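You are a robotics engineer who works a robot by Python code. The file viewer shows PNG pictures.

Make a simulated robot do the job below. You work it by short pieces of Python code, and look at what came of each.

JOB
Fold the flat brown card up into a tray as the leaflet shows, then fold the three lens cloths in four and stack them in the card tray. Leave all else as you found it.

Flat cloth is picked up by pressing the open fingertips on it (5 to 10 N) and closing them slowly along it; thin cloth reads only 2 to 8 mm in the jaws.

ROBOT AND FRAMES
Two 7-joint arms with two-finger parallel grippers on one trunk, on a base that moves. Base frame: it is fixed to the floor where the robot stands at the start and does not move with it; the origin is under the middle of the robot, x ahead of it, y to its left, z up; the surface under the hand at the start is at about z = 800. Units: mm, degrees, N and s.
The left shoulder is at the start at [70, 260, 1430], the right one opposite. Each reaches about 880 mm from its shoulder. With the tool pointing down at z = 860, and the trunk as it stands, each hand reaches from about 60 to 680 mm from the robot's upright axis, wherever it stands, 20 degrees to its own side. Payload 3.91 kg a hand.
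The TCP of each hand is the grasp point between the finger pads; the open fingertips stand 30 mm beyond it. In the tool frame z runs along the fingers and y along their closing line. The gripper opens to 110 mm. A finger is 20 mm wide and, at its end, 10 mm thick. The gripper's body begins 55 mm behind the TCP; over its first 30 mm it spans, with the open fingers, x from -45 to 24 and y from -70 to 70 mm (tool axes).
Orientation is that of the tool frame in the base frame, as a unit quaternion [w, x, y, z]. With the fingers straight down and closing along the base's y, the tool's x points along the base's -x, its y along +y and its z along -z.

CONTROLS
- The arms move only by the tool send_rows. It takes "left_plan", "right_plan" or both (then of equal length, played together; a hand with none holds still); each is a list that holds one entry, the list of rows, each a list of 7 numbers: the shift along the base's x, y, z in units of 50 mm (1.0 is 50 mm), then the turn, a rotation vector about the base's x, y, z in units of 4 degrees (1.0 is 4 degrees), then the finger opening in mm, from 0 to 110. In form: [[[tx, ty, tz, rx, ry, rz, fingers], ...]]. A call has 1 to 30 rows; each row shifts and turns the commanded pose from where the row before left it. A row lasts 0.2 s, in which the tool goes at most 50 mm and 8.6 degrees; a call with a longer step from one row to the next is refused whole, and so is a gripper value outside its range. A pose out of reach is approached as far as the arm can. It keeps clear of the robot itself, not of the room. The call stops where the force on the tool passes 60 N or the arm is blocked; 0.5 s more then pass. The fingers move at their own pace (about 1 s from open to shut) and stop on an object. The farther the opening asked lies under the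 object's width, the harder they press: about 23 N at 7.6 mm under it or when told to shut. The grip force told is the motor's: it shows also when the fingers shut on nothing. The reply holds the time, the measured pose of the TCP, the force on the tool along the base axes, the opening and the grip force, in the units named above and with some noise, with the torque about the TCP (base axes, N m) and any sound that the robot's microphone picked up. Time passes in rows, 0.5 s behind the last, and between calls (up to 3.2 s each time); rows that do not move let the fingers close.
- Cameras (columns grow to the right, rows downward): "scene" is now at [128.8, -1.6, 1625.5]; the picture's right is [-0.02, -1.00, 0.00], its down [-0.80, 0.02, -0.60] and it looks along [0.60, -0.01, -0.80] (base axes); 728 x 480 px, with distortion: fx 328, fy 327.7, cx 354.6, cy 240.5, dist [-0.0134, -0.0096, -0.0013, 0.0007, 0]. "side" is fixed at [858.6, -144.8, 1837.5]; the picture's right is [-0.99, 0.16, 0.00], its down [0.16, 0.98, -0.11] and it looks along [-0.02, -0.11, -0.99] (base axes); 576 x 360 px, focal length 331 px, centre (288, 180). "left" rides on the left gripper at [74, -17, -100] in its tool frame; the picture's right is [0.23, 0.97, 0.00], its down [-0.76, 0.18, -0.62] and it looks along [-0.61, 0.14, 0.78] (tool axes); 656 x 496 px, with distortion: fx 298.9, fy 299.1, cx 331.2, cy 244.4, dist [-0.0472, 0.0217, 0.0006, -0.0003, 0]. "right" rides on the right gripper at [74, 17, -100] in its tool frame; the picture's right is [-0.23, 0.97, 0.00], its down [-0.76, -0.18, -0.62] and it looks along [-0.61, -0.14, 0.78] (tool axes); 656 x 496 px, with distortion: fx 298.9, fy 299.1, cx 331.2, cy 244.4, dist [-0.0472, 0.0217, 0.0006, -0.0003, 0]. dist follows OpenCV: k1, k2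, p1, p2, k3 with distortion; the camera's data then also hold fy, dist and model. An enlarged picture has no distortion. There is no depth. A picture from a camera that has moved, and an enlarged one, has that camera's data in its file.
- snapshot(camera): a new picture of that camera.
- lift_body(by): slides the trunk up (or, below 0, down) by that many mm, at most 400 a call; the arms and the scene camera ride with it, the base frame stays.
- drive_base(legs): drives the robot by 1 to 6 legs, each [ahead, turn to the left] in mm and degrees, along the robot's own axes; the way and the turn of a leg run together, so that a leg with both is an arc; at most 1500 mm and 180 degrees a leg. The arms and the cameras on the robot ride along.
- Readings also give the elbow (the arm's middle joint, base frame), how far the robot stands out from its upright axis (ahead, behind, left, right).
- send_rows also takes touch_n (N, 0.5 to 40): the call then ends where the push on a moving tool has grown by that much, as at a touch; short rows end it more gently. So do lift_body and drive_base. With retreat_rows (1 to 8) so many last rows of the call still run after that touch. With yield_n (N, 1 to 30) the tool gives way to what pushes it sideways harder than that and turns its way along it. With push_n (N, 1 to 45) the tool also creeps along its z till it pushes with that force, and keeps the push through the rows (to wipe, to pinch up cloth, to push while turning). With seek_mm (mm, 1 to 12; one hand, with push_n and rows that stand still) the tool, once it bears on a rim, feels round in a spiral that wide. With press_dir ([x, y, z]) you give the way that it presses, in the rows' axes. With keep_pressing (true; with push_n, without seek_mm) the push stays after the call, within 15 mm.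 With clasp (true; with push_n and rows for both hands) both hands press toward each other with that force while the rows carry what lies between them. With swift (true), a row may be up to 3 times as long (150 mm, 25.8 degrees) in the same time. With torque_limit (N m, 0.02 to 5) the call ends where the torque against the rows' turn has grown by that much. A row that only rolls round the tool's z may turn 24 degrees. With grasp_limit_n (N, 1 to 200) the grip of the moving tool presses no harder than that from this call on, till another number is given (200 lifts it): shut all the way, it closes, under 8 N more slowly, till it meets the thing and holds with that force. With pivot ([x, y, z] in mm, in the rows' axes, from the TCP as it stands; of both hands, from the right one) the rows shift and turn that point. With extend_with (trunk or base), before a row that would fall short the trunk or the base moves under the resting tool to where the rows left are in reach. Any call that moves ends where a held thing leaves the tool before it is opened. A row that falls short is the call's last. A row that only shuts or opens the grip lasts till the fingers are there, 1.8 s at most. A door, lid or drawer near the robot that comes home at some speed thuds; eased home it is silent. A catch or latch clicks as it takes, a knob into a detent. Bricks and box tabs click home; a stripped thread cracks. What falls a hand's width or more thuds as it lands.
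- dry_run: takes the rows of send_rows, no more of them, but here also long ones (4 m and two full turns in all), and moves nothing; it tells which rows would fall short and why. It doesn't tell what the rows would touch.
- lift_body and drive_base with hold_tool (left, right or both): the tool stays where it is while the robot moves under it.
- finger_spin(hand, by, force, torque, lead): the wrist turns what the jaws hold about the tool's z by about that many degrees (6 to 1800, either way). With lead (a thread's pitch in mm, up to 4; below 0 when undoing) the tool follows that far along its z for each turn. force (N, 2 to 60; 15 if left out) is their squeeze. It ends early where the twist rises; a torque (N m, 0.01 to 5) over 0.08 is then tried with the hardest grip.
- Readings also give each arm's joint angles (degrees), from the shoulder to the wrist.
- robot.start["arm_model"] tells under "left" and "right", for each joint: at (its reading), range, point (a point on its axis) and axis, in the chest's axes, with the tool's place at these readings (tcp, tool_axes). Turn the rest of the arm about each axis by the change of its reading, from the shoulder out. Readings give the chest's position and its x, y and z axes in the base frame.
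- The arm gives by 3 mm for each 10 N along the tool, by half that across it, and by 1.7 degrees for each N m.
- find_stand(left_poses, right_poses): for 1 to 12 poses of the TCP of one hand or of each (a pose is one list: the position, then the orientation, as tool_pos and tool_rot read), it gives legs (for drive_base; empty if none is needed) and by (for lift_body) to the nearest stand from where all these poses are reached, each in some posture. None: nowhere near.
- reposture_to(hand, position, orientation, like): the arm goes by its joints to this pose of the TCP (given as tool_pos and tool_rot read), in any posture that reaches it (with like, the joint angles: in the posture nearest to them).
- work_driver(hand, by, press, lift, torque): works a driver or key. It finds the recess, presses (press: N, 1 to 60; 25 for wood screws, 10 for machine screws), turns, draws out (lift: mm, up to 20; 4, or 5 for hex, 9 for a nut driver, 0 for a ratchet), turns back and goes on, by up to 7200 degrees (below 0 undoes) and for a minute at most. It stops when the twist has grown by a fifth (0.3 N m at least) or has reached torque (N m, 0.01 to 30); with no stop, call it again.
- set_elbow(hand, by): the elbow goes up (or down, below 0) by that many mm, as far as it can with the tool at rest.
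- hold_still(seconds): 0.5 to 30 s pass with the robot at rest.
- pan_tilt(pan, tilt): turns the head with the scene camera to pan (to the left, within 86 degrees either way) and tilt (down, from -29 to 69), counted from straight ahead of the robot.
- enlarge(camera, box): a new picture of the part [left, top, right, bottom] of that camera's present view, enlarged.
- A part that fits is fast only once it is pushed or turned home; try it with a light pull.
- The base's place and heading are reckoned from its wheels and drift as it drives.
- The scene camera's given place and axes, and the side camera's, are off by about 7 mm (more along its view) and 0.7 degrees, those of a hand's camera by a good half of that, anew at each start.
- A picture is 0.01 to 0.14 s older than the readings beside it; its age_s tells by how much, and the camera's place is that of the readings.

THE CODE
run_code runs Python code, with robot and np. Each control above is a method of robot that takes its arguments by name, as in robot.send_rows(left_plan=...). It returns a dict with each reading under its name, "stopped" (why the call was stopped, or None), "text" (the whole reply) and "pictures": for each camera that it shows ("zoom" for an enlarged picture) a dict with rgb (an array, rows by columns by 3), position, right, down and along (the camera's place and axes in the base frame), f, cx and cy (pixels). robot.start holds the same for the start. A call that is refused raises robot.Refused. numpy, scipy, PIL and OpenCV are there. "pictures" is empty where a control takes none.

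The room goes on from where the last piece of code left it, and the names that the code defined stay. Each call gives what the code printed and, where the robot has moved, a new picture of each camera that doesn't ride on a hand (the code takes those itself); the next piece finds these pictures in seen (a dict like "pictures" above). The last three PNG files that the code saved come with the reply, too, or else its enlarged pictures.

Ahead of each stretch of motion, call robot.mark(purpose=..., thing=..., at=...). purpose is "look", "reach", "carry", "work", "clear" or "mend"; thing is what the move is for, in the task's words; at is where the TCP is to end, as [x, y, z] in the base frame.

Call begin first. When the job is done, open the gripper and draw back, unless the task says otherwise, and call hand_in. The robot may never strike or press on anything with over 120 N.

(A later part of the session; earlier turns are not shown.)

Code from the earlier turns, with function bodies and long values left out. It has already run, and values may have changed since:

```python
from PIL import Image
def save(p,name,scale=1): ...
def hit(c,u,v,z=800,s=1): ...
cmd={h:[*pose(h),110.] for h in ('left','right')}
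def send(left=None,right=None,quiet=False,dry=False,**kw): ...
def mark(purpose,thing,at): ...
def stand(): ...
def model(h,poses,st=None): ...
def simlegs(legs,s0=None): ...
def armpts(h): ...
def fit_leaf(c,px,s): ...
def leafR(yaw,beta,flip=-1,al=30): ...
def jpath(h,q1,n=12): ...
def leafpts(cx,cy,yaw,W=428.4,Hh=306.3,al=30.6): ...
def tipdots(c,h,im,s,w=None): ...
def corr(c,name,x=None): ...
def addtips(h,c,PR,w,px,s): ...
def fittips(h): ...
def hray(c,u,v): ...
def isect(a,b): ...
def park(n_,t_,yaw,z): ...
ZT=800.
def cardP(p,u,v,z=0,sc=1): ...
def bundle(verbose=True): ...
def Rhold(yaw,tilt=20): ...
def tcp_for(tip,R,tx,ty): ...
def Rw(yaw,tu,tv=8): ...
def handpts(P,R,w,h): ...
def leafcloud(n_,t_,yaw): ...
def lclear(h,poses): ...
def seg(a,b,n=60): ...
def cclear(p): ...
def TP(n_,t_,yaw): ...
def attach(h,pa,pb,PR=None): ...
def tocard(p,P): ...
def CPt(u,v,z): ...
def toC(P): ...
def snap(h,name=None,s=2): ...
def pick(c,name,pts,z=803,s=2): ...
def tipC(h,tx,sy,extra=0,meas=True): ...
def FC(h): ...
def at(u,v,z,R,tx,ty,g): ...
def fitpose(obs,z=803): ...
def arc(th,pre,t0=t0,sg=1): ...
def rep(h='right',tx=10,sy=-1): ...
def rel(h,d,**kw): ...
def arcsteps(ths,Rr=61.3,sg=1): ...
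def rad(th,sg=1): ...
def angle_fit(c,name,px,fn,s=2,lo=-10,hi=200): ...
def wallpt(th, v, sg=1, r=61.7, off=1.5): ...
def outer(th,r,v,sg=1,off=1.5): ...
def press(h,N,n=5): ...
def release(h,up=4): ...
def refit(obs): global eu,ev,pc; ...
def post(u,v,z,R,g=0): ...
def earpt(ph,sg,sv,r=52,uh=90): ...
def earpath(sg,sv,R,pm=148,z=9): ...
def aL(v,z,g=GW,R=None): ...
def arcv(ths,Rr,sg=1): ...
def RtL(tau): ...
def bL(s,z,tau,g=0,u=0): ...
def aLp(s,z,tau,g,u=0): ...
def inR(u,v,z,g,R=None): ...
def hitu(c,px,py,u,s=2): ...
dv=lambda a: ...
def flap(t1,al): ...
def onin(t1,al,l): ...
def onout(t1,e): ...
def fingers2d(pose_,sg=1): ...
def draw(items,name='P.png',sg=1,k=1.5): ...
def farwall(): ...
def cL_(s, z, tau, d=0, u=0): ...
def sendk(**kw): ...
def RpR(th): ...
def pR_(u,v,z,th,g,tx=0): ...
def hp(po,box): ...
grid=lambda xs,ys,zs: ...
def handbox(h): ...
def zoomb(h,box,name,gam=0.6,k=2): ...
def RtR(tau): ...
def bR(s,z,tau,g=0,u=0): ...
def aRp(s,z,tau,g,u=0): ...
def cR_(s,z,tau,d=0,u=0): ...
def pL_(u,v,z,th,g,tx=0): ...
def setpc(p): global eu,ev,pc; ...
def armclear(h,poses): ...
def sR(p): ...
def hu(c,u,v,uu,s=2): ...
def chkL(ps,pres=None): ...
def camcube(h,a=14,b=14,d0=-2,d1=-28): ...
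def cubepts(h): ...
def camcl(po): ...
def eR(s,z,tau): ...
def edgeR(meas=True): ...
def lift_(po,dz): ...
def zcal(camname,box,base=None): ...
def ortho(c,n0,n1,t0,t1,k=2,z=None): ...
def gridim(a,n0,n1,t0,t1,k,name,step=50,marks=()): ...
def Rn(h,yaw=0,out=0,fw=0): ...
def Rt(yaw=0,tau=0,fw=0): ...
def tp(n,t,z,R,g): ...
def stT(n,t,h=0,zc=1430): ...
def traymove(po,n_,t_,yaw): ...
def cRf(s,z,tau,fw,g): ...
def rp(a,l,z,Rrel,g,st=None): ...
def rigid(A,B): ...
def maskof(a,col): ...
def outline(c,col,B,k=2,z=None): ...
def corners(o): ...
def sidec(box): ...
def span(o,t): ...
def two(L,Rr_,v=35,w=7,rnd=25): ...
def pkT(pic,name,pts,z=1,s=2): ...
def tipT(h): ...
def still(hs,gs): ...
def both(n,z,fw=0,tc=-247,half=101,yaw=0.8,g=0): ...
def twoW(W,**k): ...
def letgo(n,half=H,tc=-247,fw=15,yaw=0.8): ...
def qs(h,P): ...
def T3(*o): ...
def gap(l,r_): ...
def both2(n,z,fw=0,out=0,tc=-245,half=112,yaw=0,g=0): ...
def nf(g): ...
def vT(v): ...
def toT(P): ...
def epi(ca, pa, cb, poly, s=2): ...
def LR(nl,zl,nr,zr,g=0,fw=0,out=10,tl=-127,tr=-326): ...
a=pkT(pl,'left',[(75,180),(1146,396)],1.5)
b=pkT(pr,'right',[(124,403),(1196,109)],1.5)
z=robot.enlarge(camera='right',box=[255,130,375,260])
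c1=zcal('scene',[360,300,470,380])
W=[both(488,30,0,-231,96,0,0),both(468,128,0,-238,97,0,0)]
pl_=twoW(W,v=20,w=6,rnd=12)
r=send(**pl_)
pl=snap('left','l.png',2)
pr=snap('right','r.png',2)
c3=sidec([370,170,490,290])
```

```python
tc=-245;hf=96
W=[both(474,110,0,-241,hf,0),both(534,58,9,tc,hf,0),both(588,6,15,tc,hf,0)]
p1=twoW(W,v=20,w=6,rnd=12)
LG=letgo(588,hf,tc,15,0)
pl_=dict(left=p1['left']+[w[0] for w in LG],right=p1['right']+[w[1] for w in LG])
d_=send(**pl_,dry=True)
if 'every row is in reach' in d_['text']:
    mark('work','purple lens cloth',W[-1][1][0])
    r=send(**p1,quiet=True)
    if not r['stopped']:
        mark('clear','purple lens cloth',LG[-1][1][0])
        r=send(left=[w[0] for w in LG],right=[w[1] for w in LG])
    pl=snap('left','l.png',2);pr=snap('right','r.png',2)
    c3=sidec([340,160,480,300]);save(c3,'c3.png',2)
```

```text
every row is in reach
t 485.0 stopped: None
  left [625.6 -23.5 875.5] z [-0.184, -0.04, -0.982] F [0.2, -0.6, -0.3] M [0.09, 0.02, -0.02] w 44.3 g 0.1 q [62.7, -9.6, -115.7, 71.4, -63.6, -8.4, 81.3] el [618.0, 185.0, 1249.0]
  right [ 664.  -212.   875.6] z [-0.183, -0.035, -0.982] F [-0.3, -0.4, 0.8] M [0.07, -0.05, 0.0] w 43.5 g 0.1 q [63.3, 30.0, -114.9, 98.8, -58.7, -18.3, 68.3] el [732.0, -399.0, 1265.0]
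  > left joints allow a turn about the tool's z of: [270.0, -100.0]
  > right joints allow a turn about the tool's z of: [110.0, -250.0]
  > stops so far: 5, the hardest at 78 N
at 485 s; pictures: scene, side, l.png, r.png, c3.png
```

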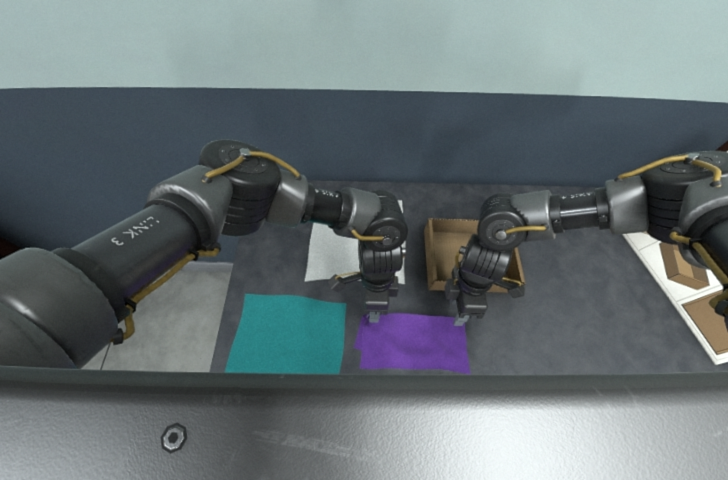

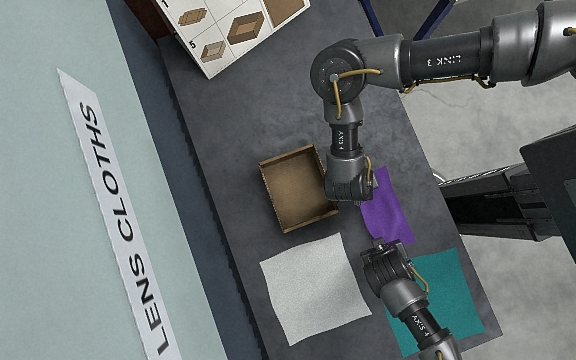

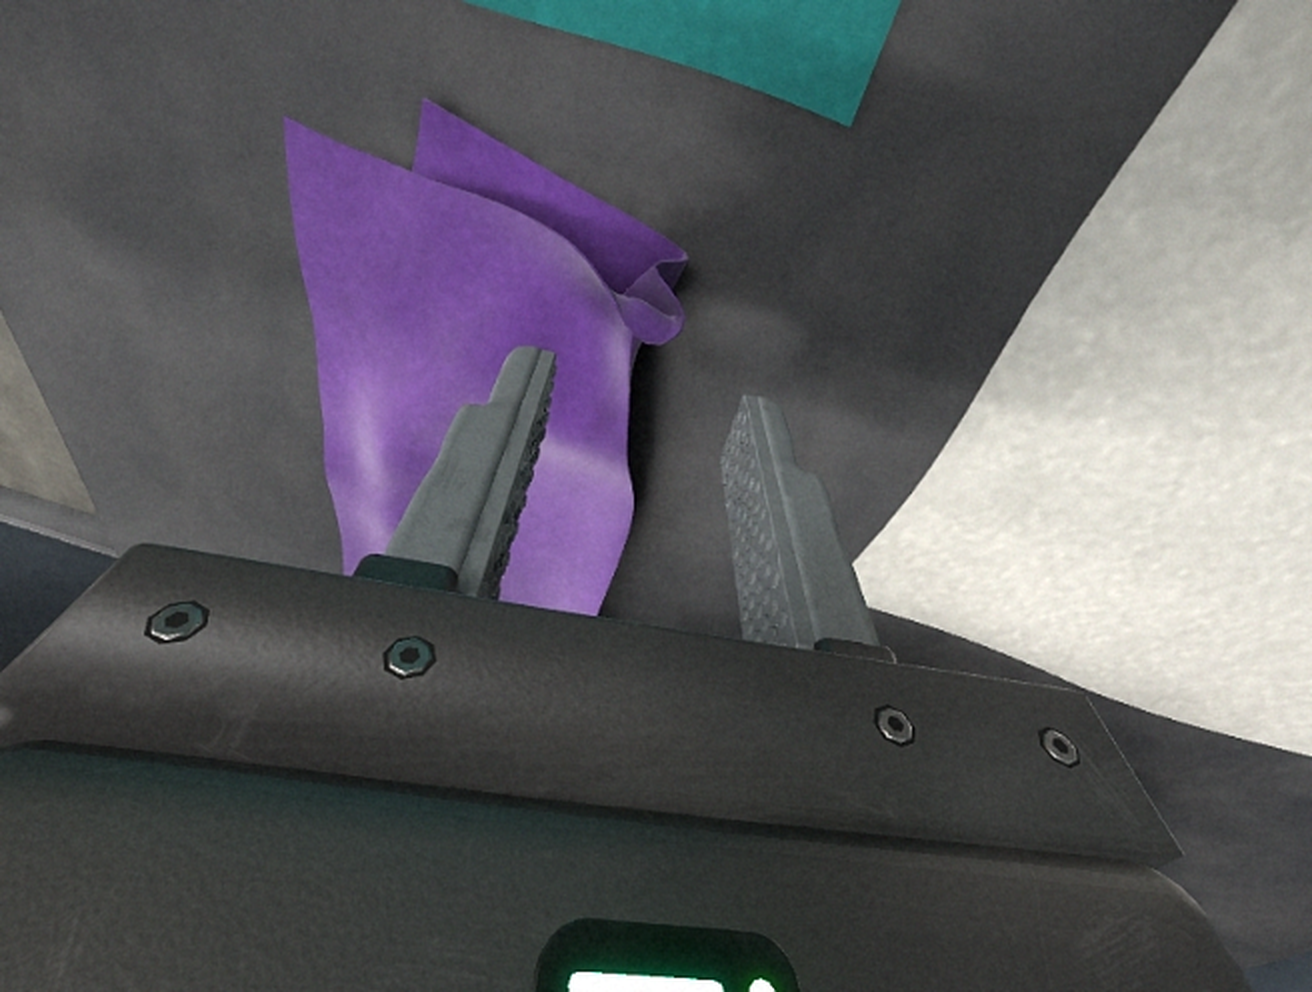

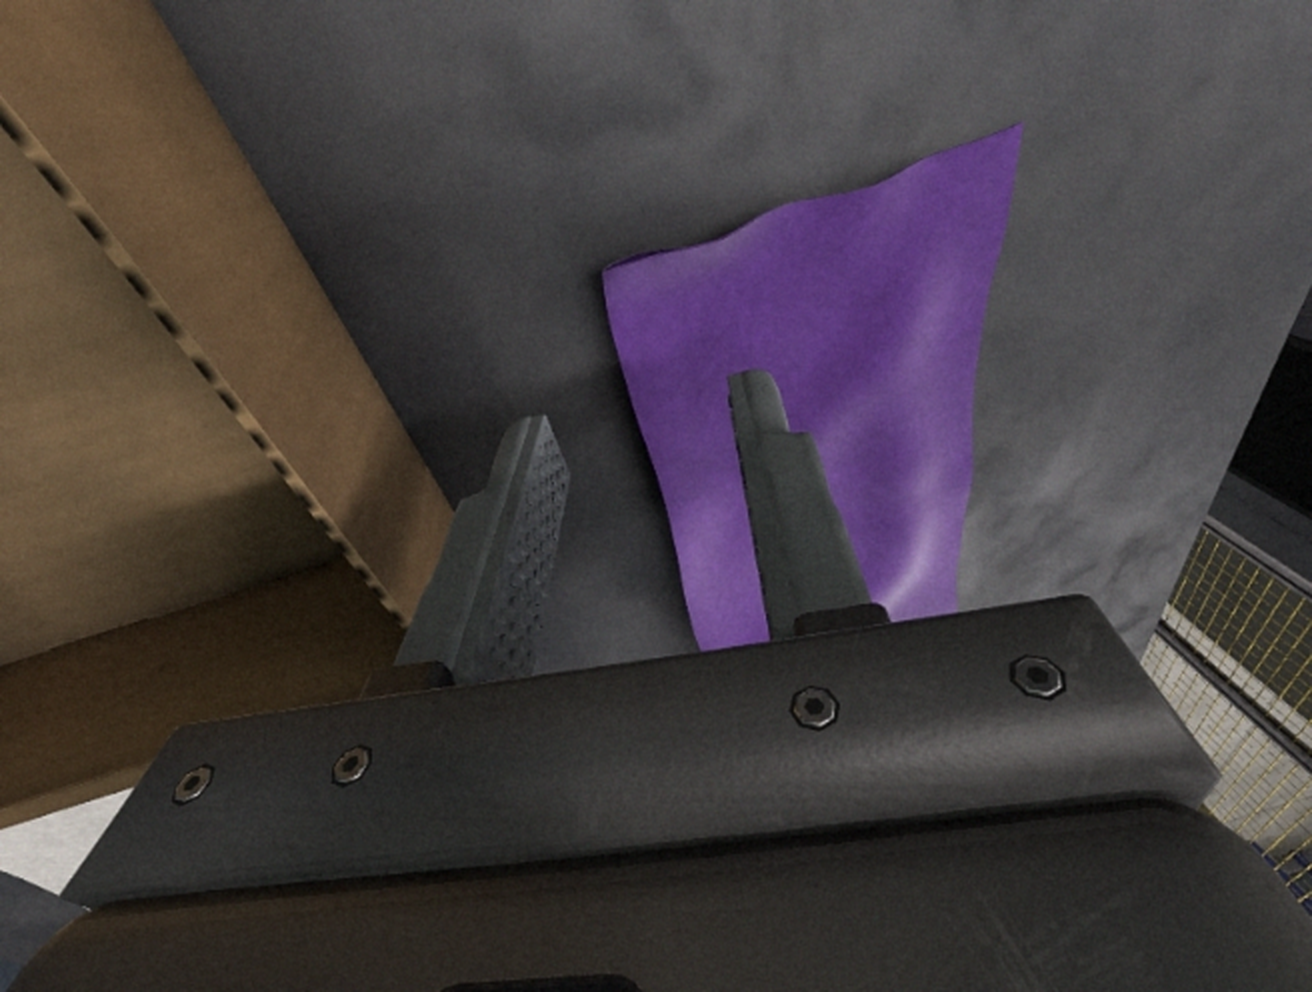

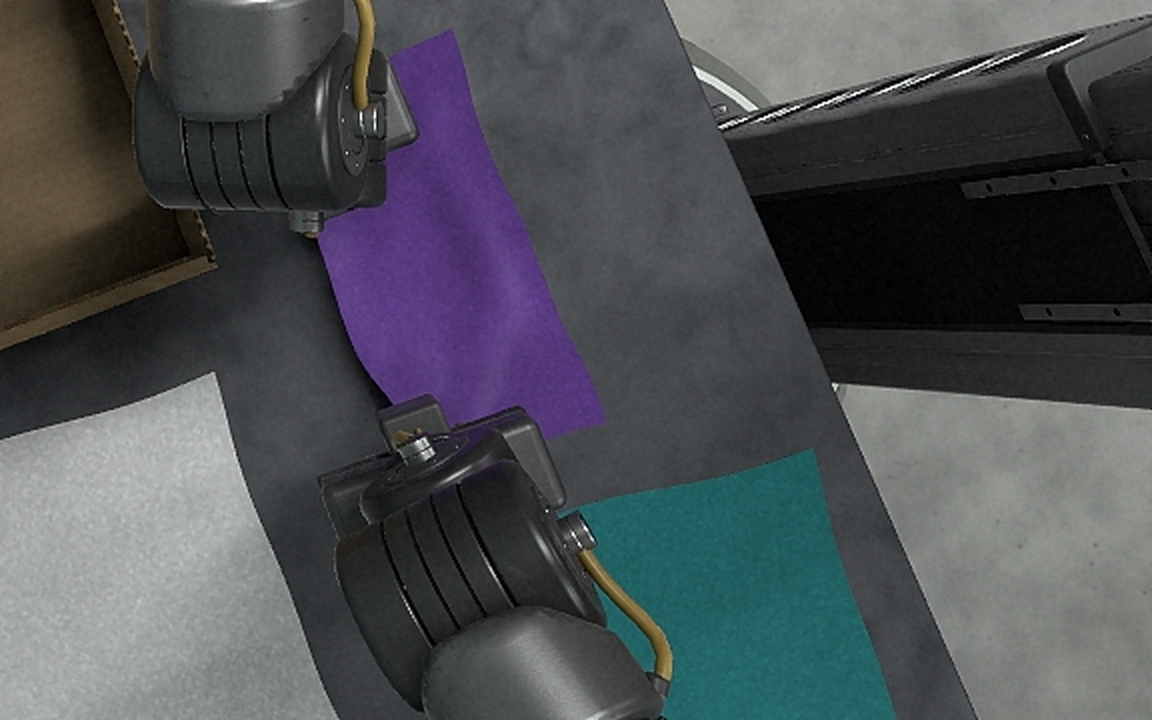

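```python
cl=zcal('left',[190,30,370,200]);save(cl,'cl.png',2)
c1=zcal('scene',[345,295,485,380]);save(c1,'c1.png',2)
cr=zcal('right',[280,50,520,230]);save(cr,'cr.png',2)
print('L top corner, bottom corner, bottom end, crease',pkT(pl,'left',[(285,116),(424,98),(688,257),(632,380),(633,500),(600,612),(325,465)],2))
print('R',pkT(pr,'right',[(1022,124),(603,270),(698,648),(957,610)],2))
```

```text
L top corner, bottom corner, bottom end, crease [[480.9, -119.3], [522.0, -104.8], [600.1, -124.5], [592.7, -166.7], [603.3, -214.0], [602.3, -279.8], [479.0, -244.6]]
R [[474.6, -372.8], [599.4, -367.2], [607.1, -193.8], [479.0, -160.2]]
at 485 s; pictures: cl.png, c1.png, cr.png
```

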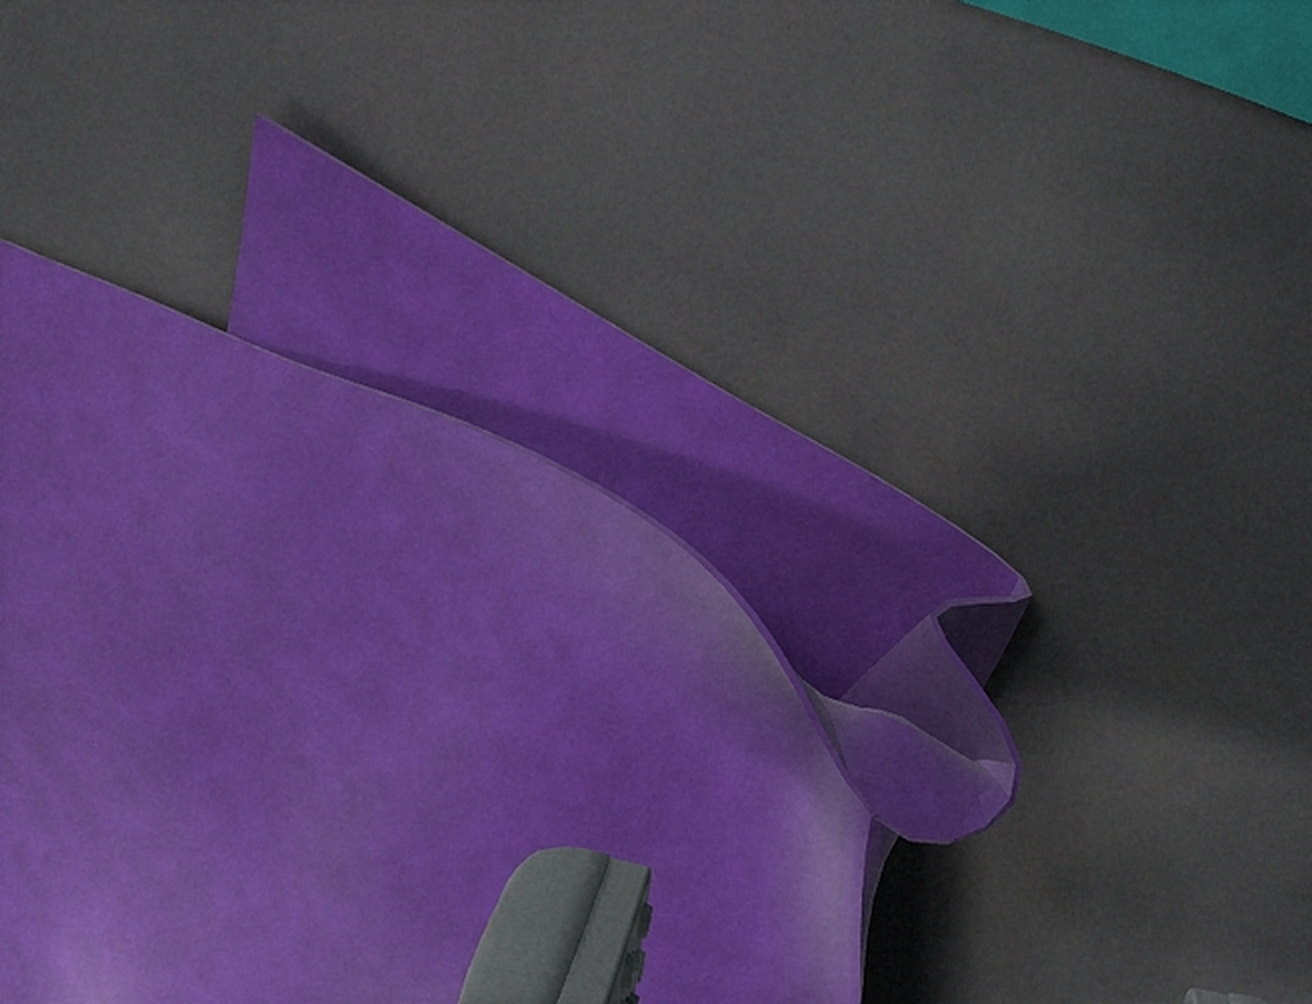

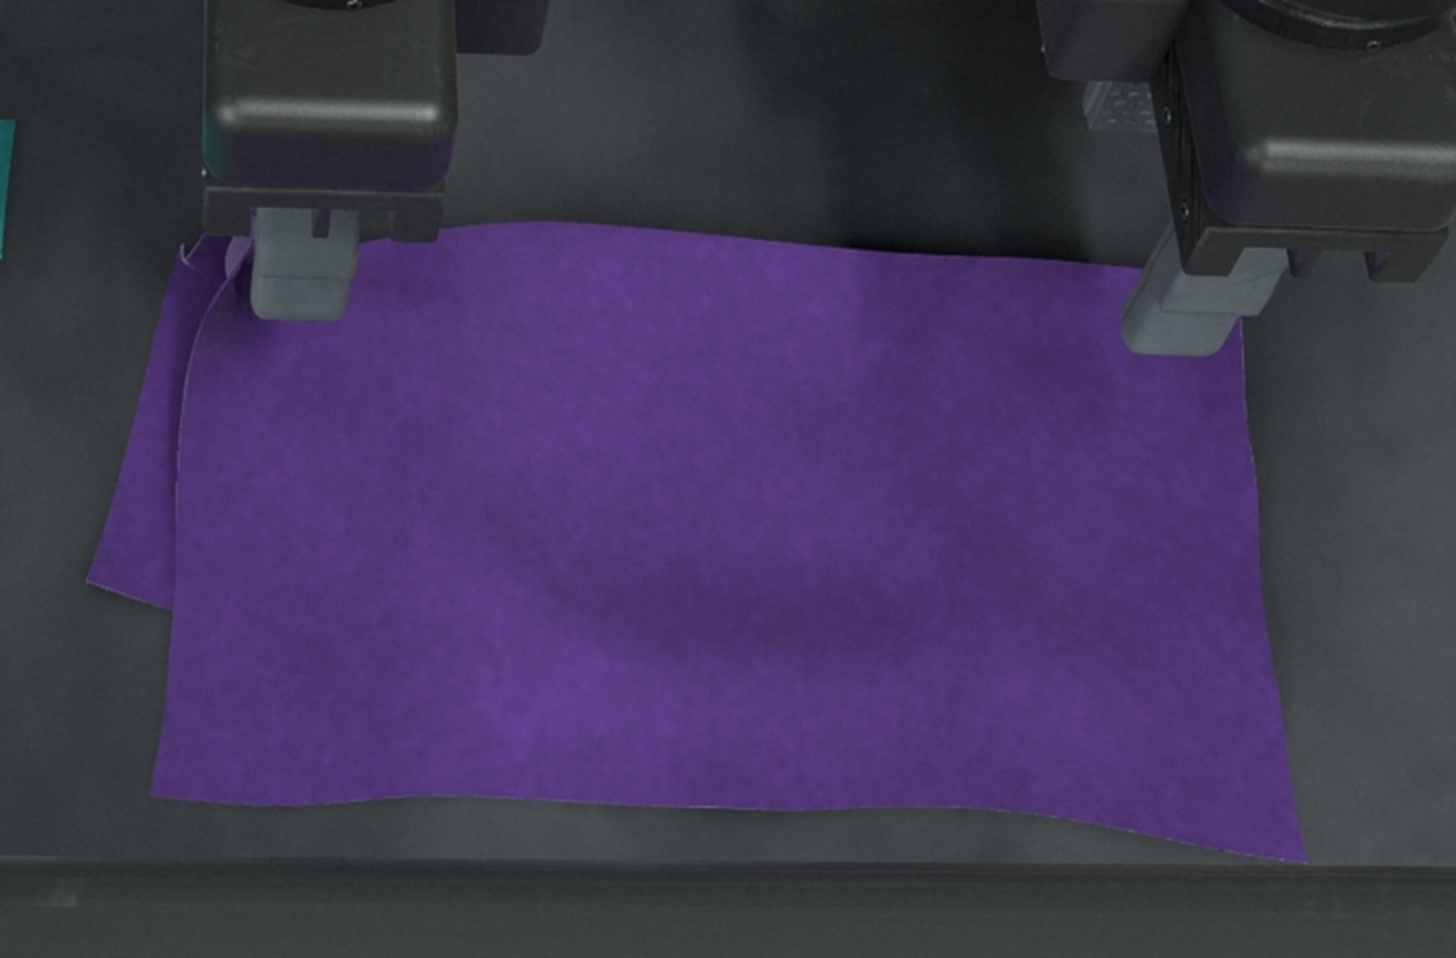

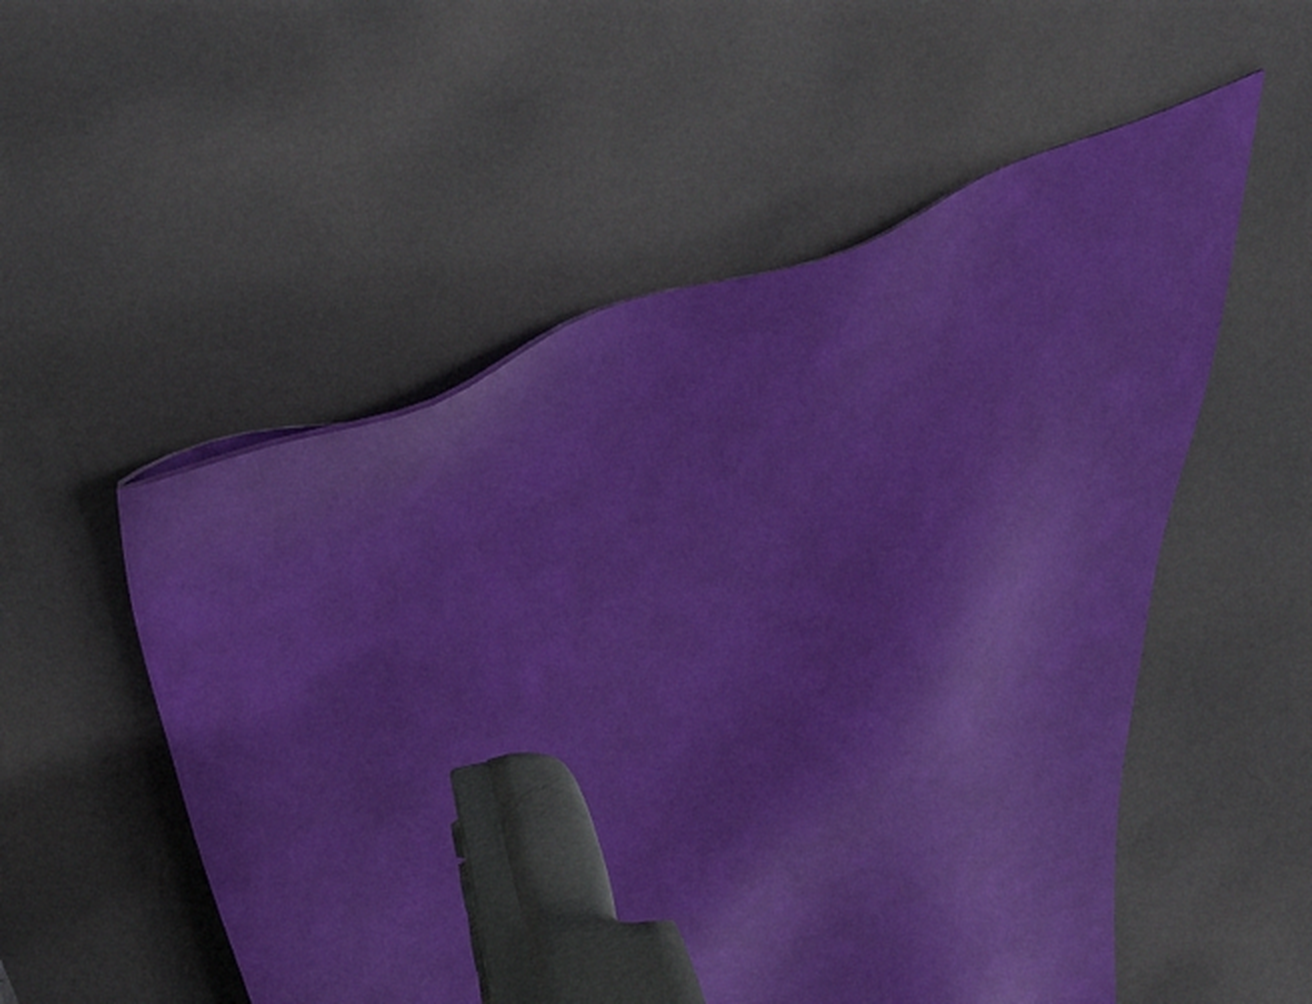

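```python
print([toT(hit(c1,u,v,ZT+1.5,2))[:2].round(1).tolist() for u,v in [(87,580),(170,608),(178,450),(130,430),(151,796),(1306,862),(1242,320),(560,222),(900,252)]])
print('kink',T3((c1,183,245,2),(cl,1030,595,2)),T3((c1,190,268,2),(cl,938,615,2)))
Lp=tp(535,-121,16,Rn('left',0,38),0);Rp=tp(593,-156,50,Rn('right',0,26),44)
pl_=two([tp(570,-125,50,Rn('left',0,22,5),20),Lp],[tp(598,-250,62,Rn('right',0,14,5),44),Rp],v=30,w=6,rnd=20)
print(len(pl_['left']),[gap(a,b) for a,b in zip(pl_['left'],pl_['right'])],gap(tp(535,-121,7,Rn('left',0,38),0),tp(593,-145,16,Rn('right',0,26),44)))
d_=send(**pl_,dry=True)
```

```text
[[523.9, -104.1], [518.4, -123.1], [553.5, -124.1], [557.7, -112.9], [478.5, -119.9], [473.4, -372.0], [591.9, -373.0], [609.9, -213.8], [605.4, -294.1]]
kink ([600.4, -124.1, 5.0], [0.0, 0.0]) ([593.1, -125.9, 12.5], [0.2, 0.2])
9 [90, 87, 83, 81, 77, 71, 66, 64, 64] 44
every row is in reach
at 485 s; pictures: scene, side
```

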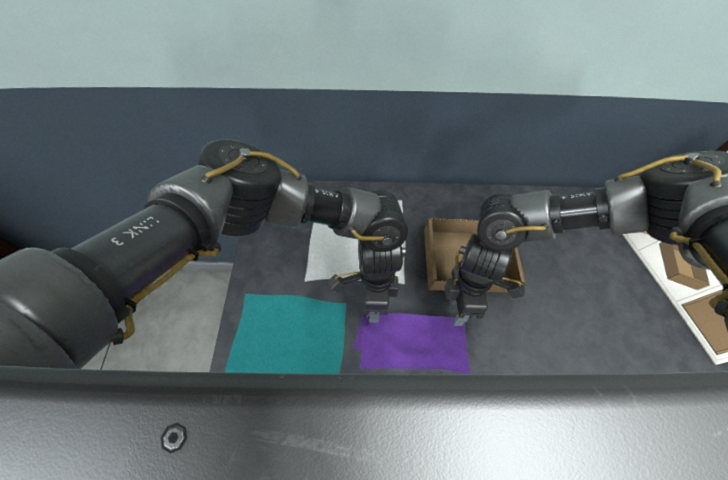

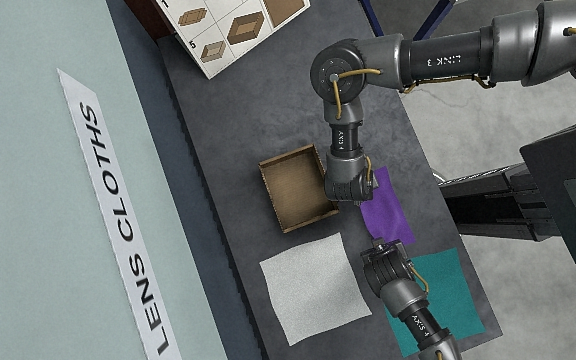

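```python
mark('mend','purple lens cloth',Rp[0])
r=send(**pl_)
print(tipT('left'),tipT('right'))
cl=zcal('left',[260,110,520,310]);save(cl,'cl.png',2)
cr=zcal('right',[200,40,460,260]);save(cr,'cr.png',2)
c1=zcal('scene',[335,295,425,365]);save(c1,'c1.png',2)
```

```text
t 488.0 stopped: None
  left [545.2   6.8 837.7] z [0.125, -0.603, -0.788] F [-0.1, -0.3, -0.6] M [-0.02, -0.03, 0.01] w 0.0 g 17.6 q [46.1, 22.3, -118.1, 96.2, -9.0, -21.4, 44.1] el [501.0, 372.0, 1170.0]
  right [614.7 -47.  875.8] z [-0.083, 0.433, -0.897] F [-0.3, -0.8, 1.2] M [0.03, -0.05, -0.02] w 43.5 g 0.0 q [52.6, 25.3, -109.1, 102.0, -31.3, -28.8, 56.8] el [702.0, -376.0, 1207.0]
  > left joints allow a turn about the tool's z of: [230.0, -190.0]
  > right joints allow a turn about the tool's z of: [130.0, -240.0]
  > stops so far: 5, the hardest at 78 N
[ 535.5 -121.4   14.1] [ 592.9 -156.4   48.9]
at 488 s; pictures: scene, side, cl.png, cr.png, c1.png
```

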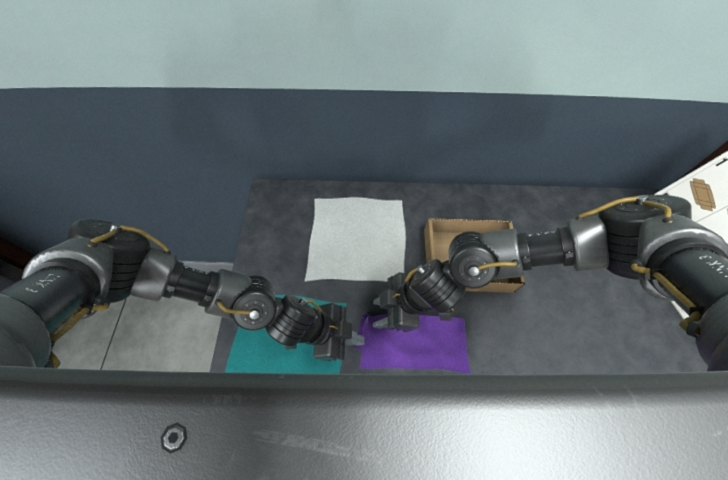

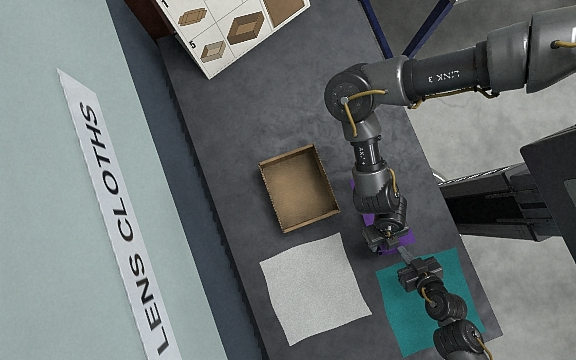

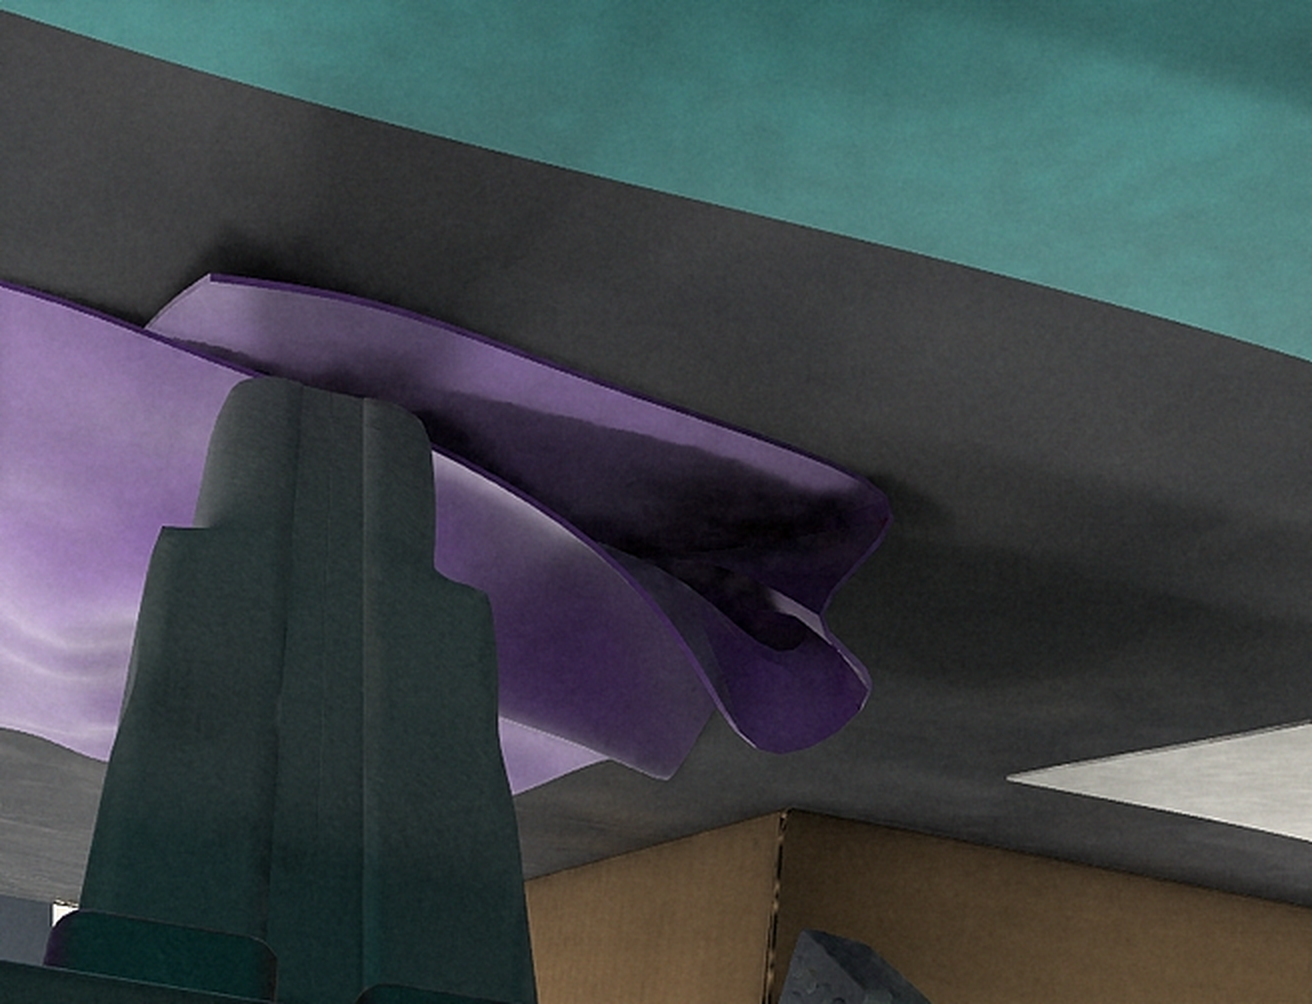

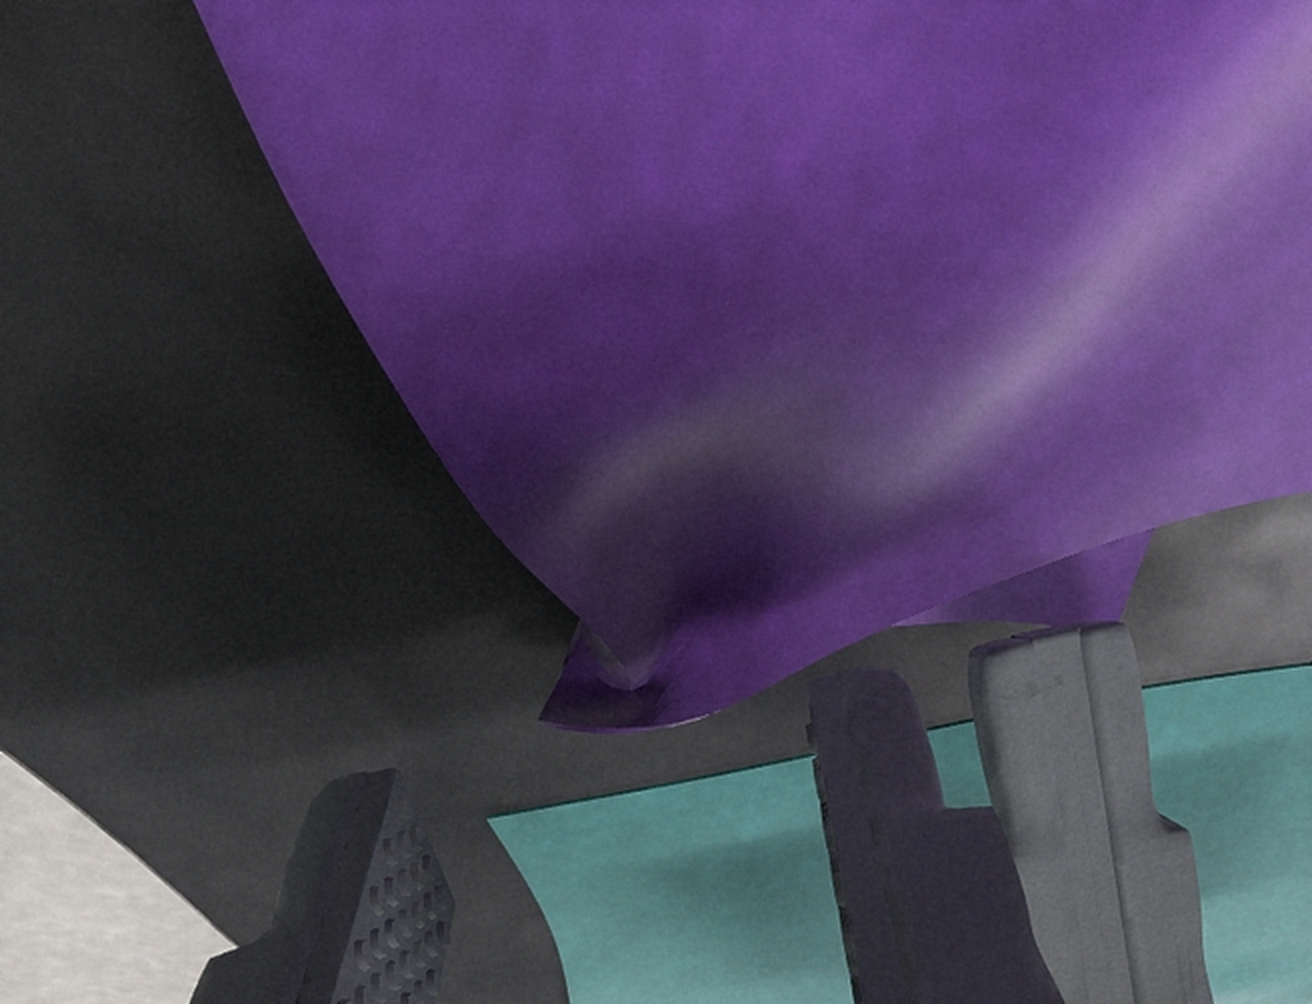

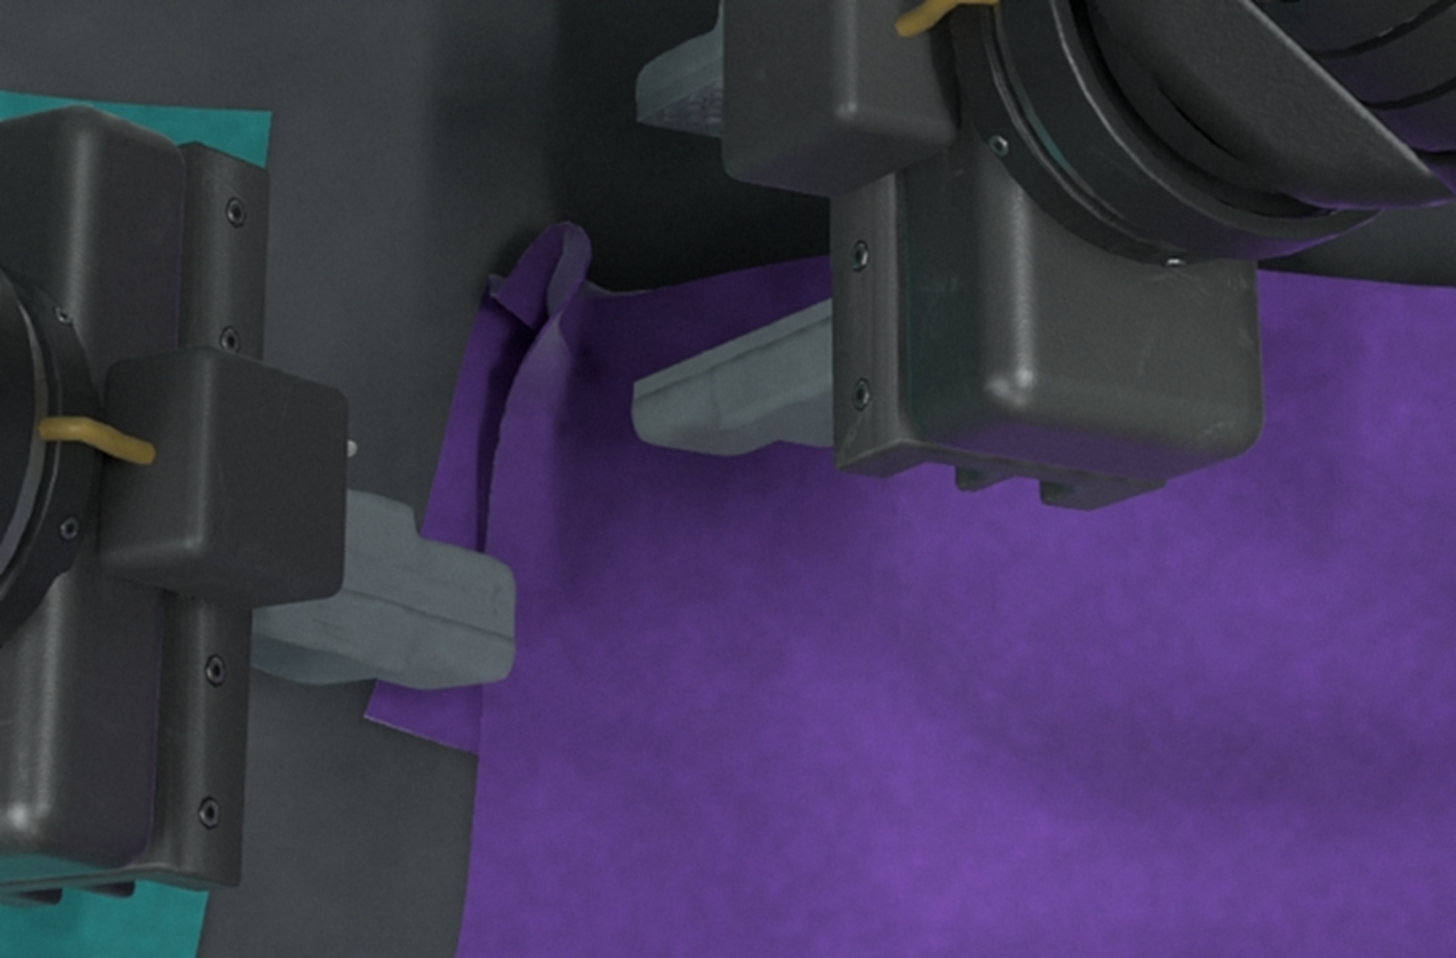

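```python
print('horn',T3((cl,665,778,2),(cr,630,688,2)))
print('far pt',T3((cl,870,690,2),(cr,538,720,2),(c1,568,222,2)))
edgeL=[(870,690),(850,725),(810,748),(775,752),(755,742),(715,700),(660,615),(600,545),(520,495),(435,450)]
for p in [(585,232),(590,258),(578,285),(560,312),(535,338),(513,378),(497,440),(489,510)]: print(p,epi(c1,p,cl,edgeL))
crR=[(580,612),(530,565),(480,510),(430,440),(360,340),(290,210),(240,100),(195,0)]
for p in [(590,284),(612,293),(680,284),(750,268),(820,257)]: print('crease',p,epi(c1,p,cr,crR))
def brighten(c,name,box,g=0.55,k=2):
    a=c['rgb'][box[1]//2:box[3]//2,box[0]//2:box[2]//2].astype(float)/255
    a=(a/np.percentile(a,99.5)).clip(0,1)**g
    Image.fromarray((a*255).astype('u1')).resize((a.shape[1]*k,a.shape[0]*k),Image.LANCZOS).save(name)
z=zcal('left',[345,195,455,285]);brighten(z,'cl2.png',[0,0,1400,1100])
z=zcal('right',[280,130,390,220]);brighten(z,'cr2.png',[0,0,1400,1100])
```

```text
horn ([589.1, -153.3, 31.4], [1.3, 1.3])
far pt ([605.7, -136.8, 20.8], [1.1, 1.0, 0.6])
(585, 232) (array([ 603.3, -140.2,   24.5]), [0.0, 0.0], array([838., 732.]))
(590, 258) (array([ 597.8, -141. ,   27.6]), [0.0, 0.0], array([790., 750.]))
(578, 285) (array([ 592.9, -139. ,   28. ]), [0.0, 0.0], array([758., 744.]))
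(560, 312) (array([ 588.4, -135.9,   26.7]), [0.0, 0.0], array([734., 720.]))
(535, 338) (array([ 583.9, -131.7,   25.7]), [0.0, 0.0], array([713., 697.]))
(513, 378) (array([ 577.8, -128.1,   21.6]), [0.0, 0.0], array([678., 642.]))
(497, 440) (array([ 568.7, -125.6,   14.8]), [0.0, 0.0], array([612., 559.]))
(489, 510) (array([ 557.5, -124.6,   10.3]), [0.0, 0.0], array([519., 494.]))
crease (590, 284) (array([ 598.3, -141.8,    8.9]), [0.0, 0.0], array([575., 607.]))
crease (612, 293) (array([ 596.4, -145.5,   12.9]), [0.5, 0.5], array([580., 612.]))
crease (680, 284) (array([ 595.4, -157.2,   21.4]), [0.0, 0.0], array([572., 604.]))
crease (750, 268) (array([ 598.2, -169.4,   23.1]), [0.0, 0.0], array([519., 553.]))
crease (820, 257) (array([ 600.2, -181.6,   24.5]), [0.0, 0.0], array([465., 489.]))
at 488 s; pictures: cl2.png, cr2.png
```

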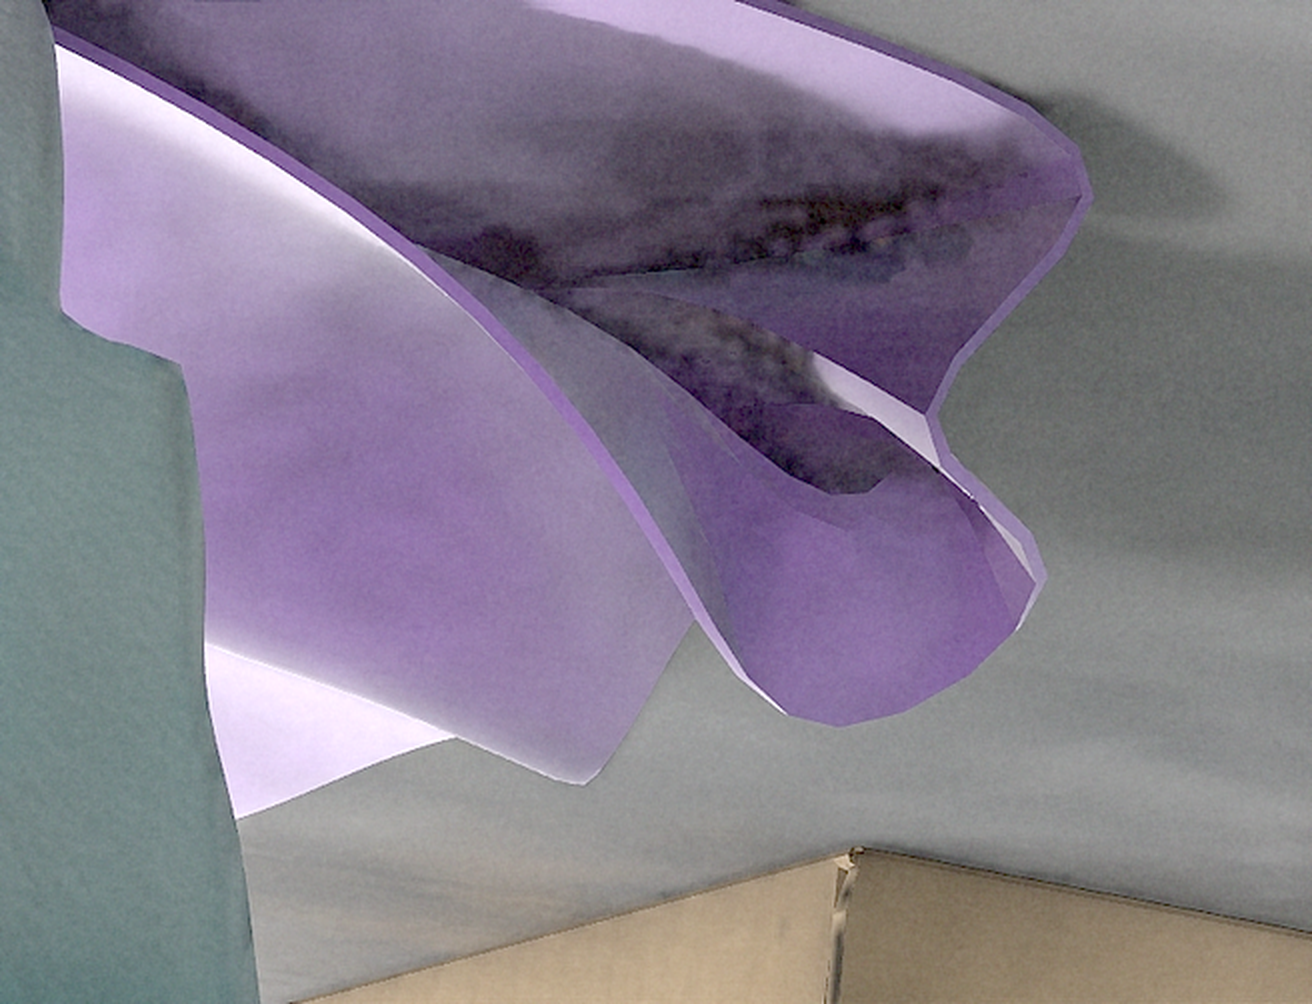

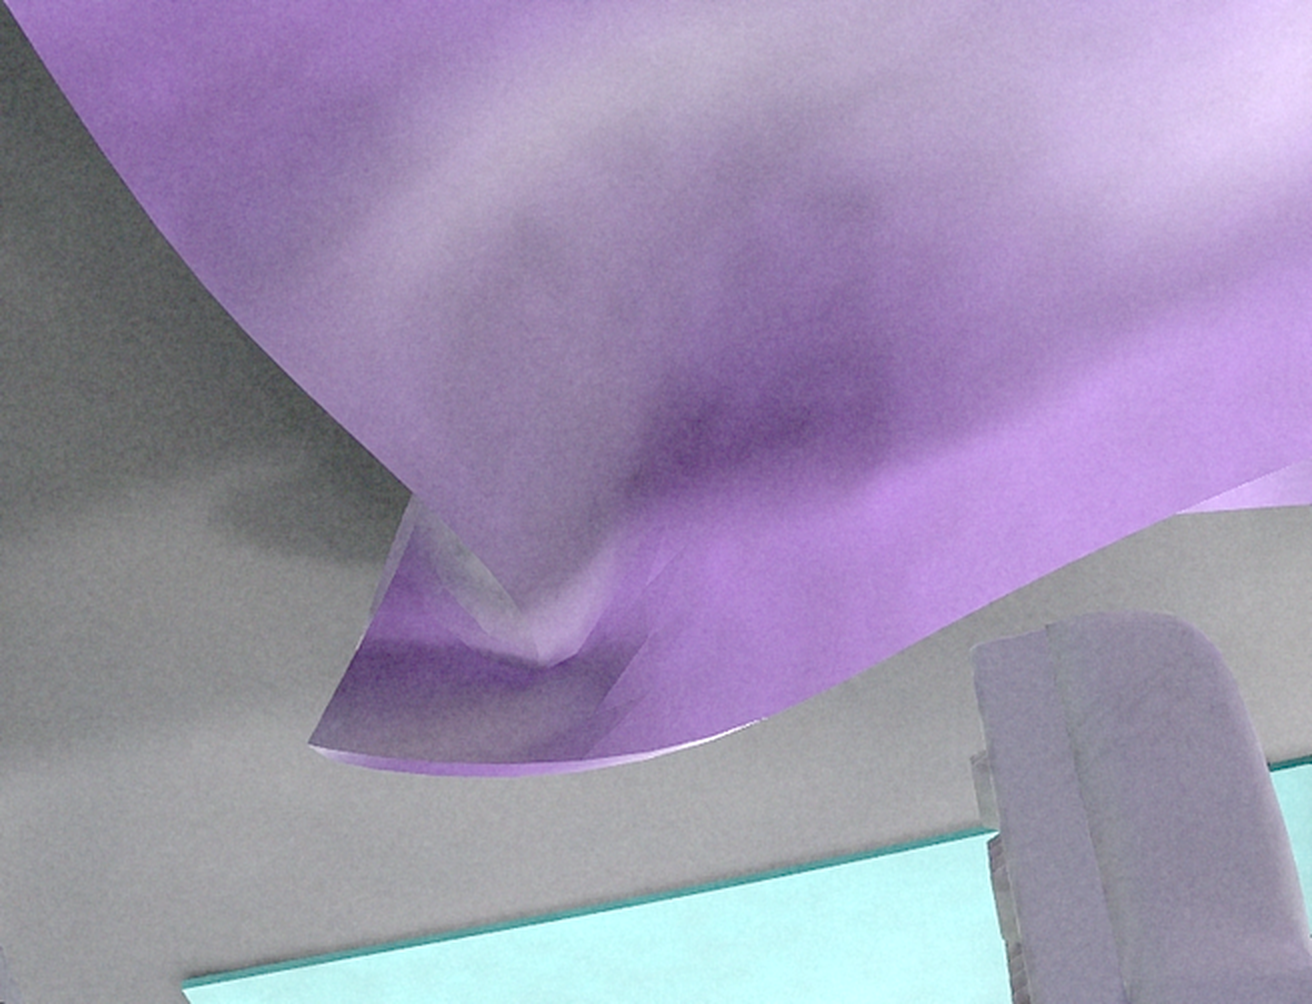

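```python
RL=Rn('left',0,48);dL=vT(RL[:,2]);tipL=np.array([593,-140.5,19.])
Lw=[tp(555,-105,34,Rn('left',0,44),22),tp(*(tipL-dL*26),RL,38)]
Rw=[tp(592,-225,50,Rn('right',0,18),20),tp(590,-275,22,Rn('right',0,4),0),tp(590,-275,11,Rn('right',0,0),0)]
pl_=two(Lw,Rw,v=26,w=6,rnd=15)
print(len(pl_['left']),[gap(a,b) for a,b in zip(pl_['left'],pl_['right'])],gap(tp(*tipL,RL,0),Rw[-1]))
print('lowest left point',min((Lw[-1][0]+Lw[-1][1]@np.array(b))[2] for b in handbox('left'))-ZT, min((tp(*tipL,RL,0)[0]+RL@np.array(b))[2] for b in handbox('left'))-ZT)
d_=send(**pl_,dry=True)
if 'every row is in reach' in d_['text']:
    mark('mend','purple lens cloth',tp(*tipL,RL,0)[0])
    r=send(**pl_,quiet=True)
    r=send(**still(('right',),[0]*5),push_n=6,keep_pressing=True)
    print(tipT('left'),tipT('right'))
    cl=zcal('left',[220,110,440,290]);brighten(cl,'cl.png',[0,0,1400,1100])
    c1=zcal('scene',[335,295,455,380]);save(c1,'c1.png',2)
```

```text
8 [71, 90, 114, 132, 140, 146, 146, 141] 122
lowest left point 53.155687267222106 35.75829150189179
every row is in reach
t 491.9 stopped: None
  right [ 633.5 -151.1  834.9] z [0.005, 0.003, -1.0] F [-0.2, -0.7, 0.9] M [0.1, -0.02, 0.01] w 0.0 g 18.5 q [55.6, 21.6, -115.0, 97.2, -54.5, -36.2, 73.0] el [713.0, -350.0, 1214.0]
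  > right joints allow a turn about the tool's z of: [110.0, -260.0]
  > stops so far: 5, the hardest at 78 N
[ 594.  -121.6   34.6] [ 590.4 -275.3    4.9]
at 492 s; pictures: scene, side, cl.png, c1.png
```

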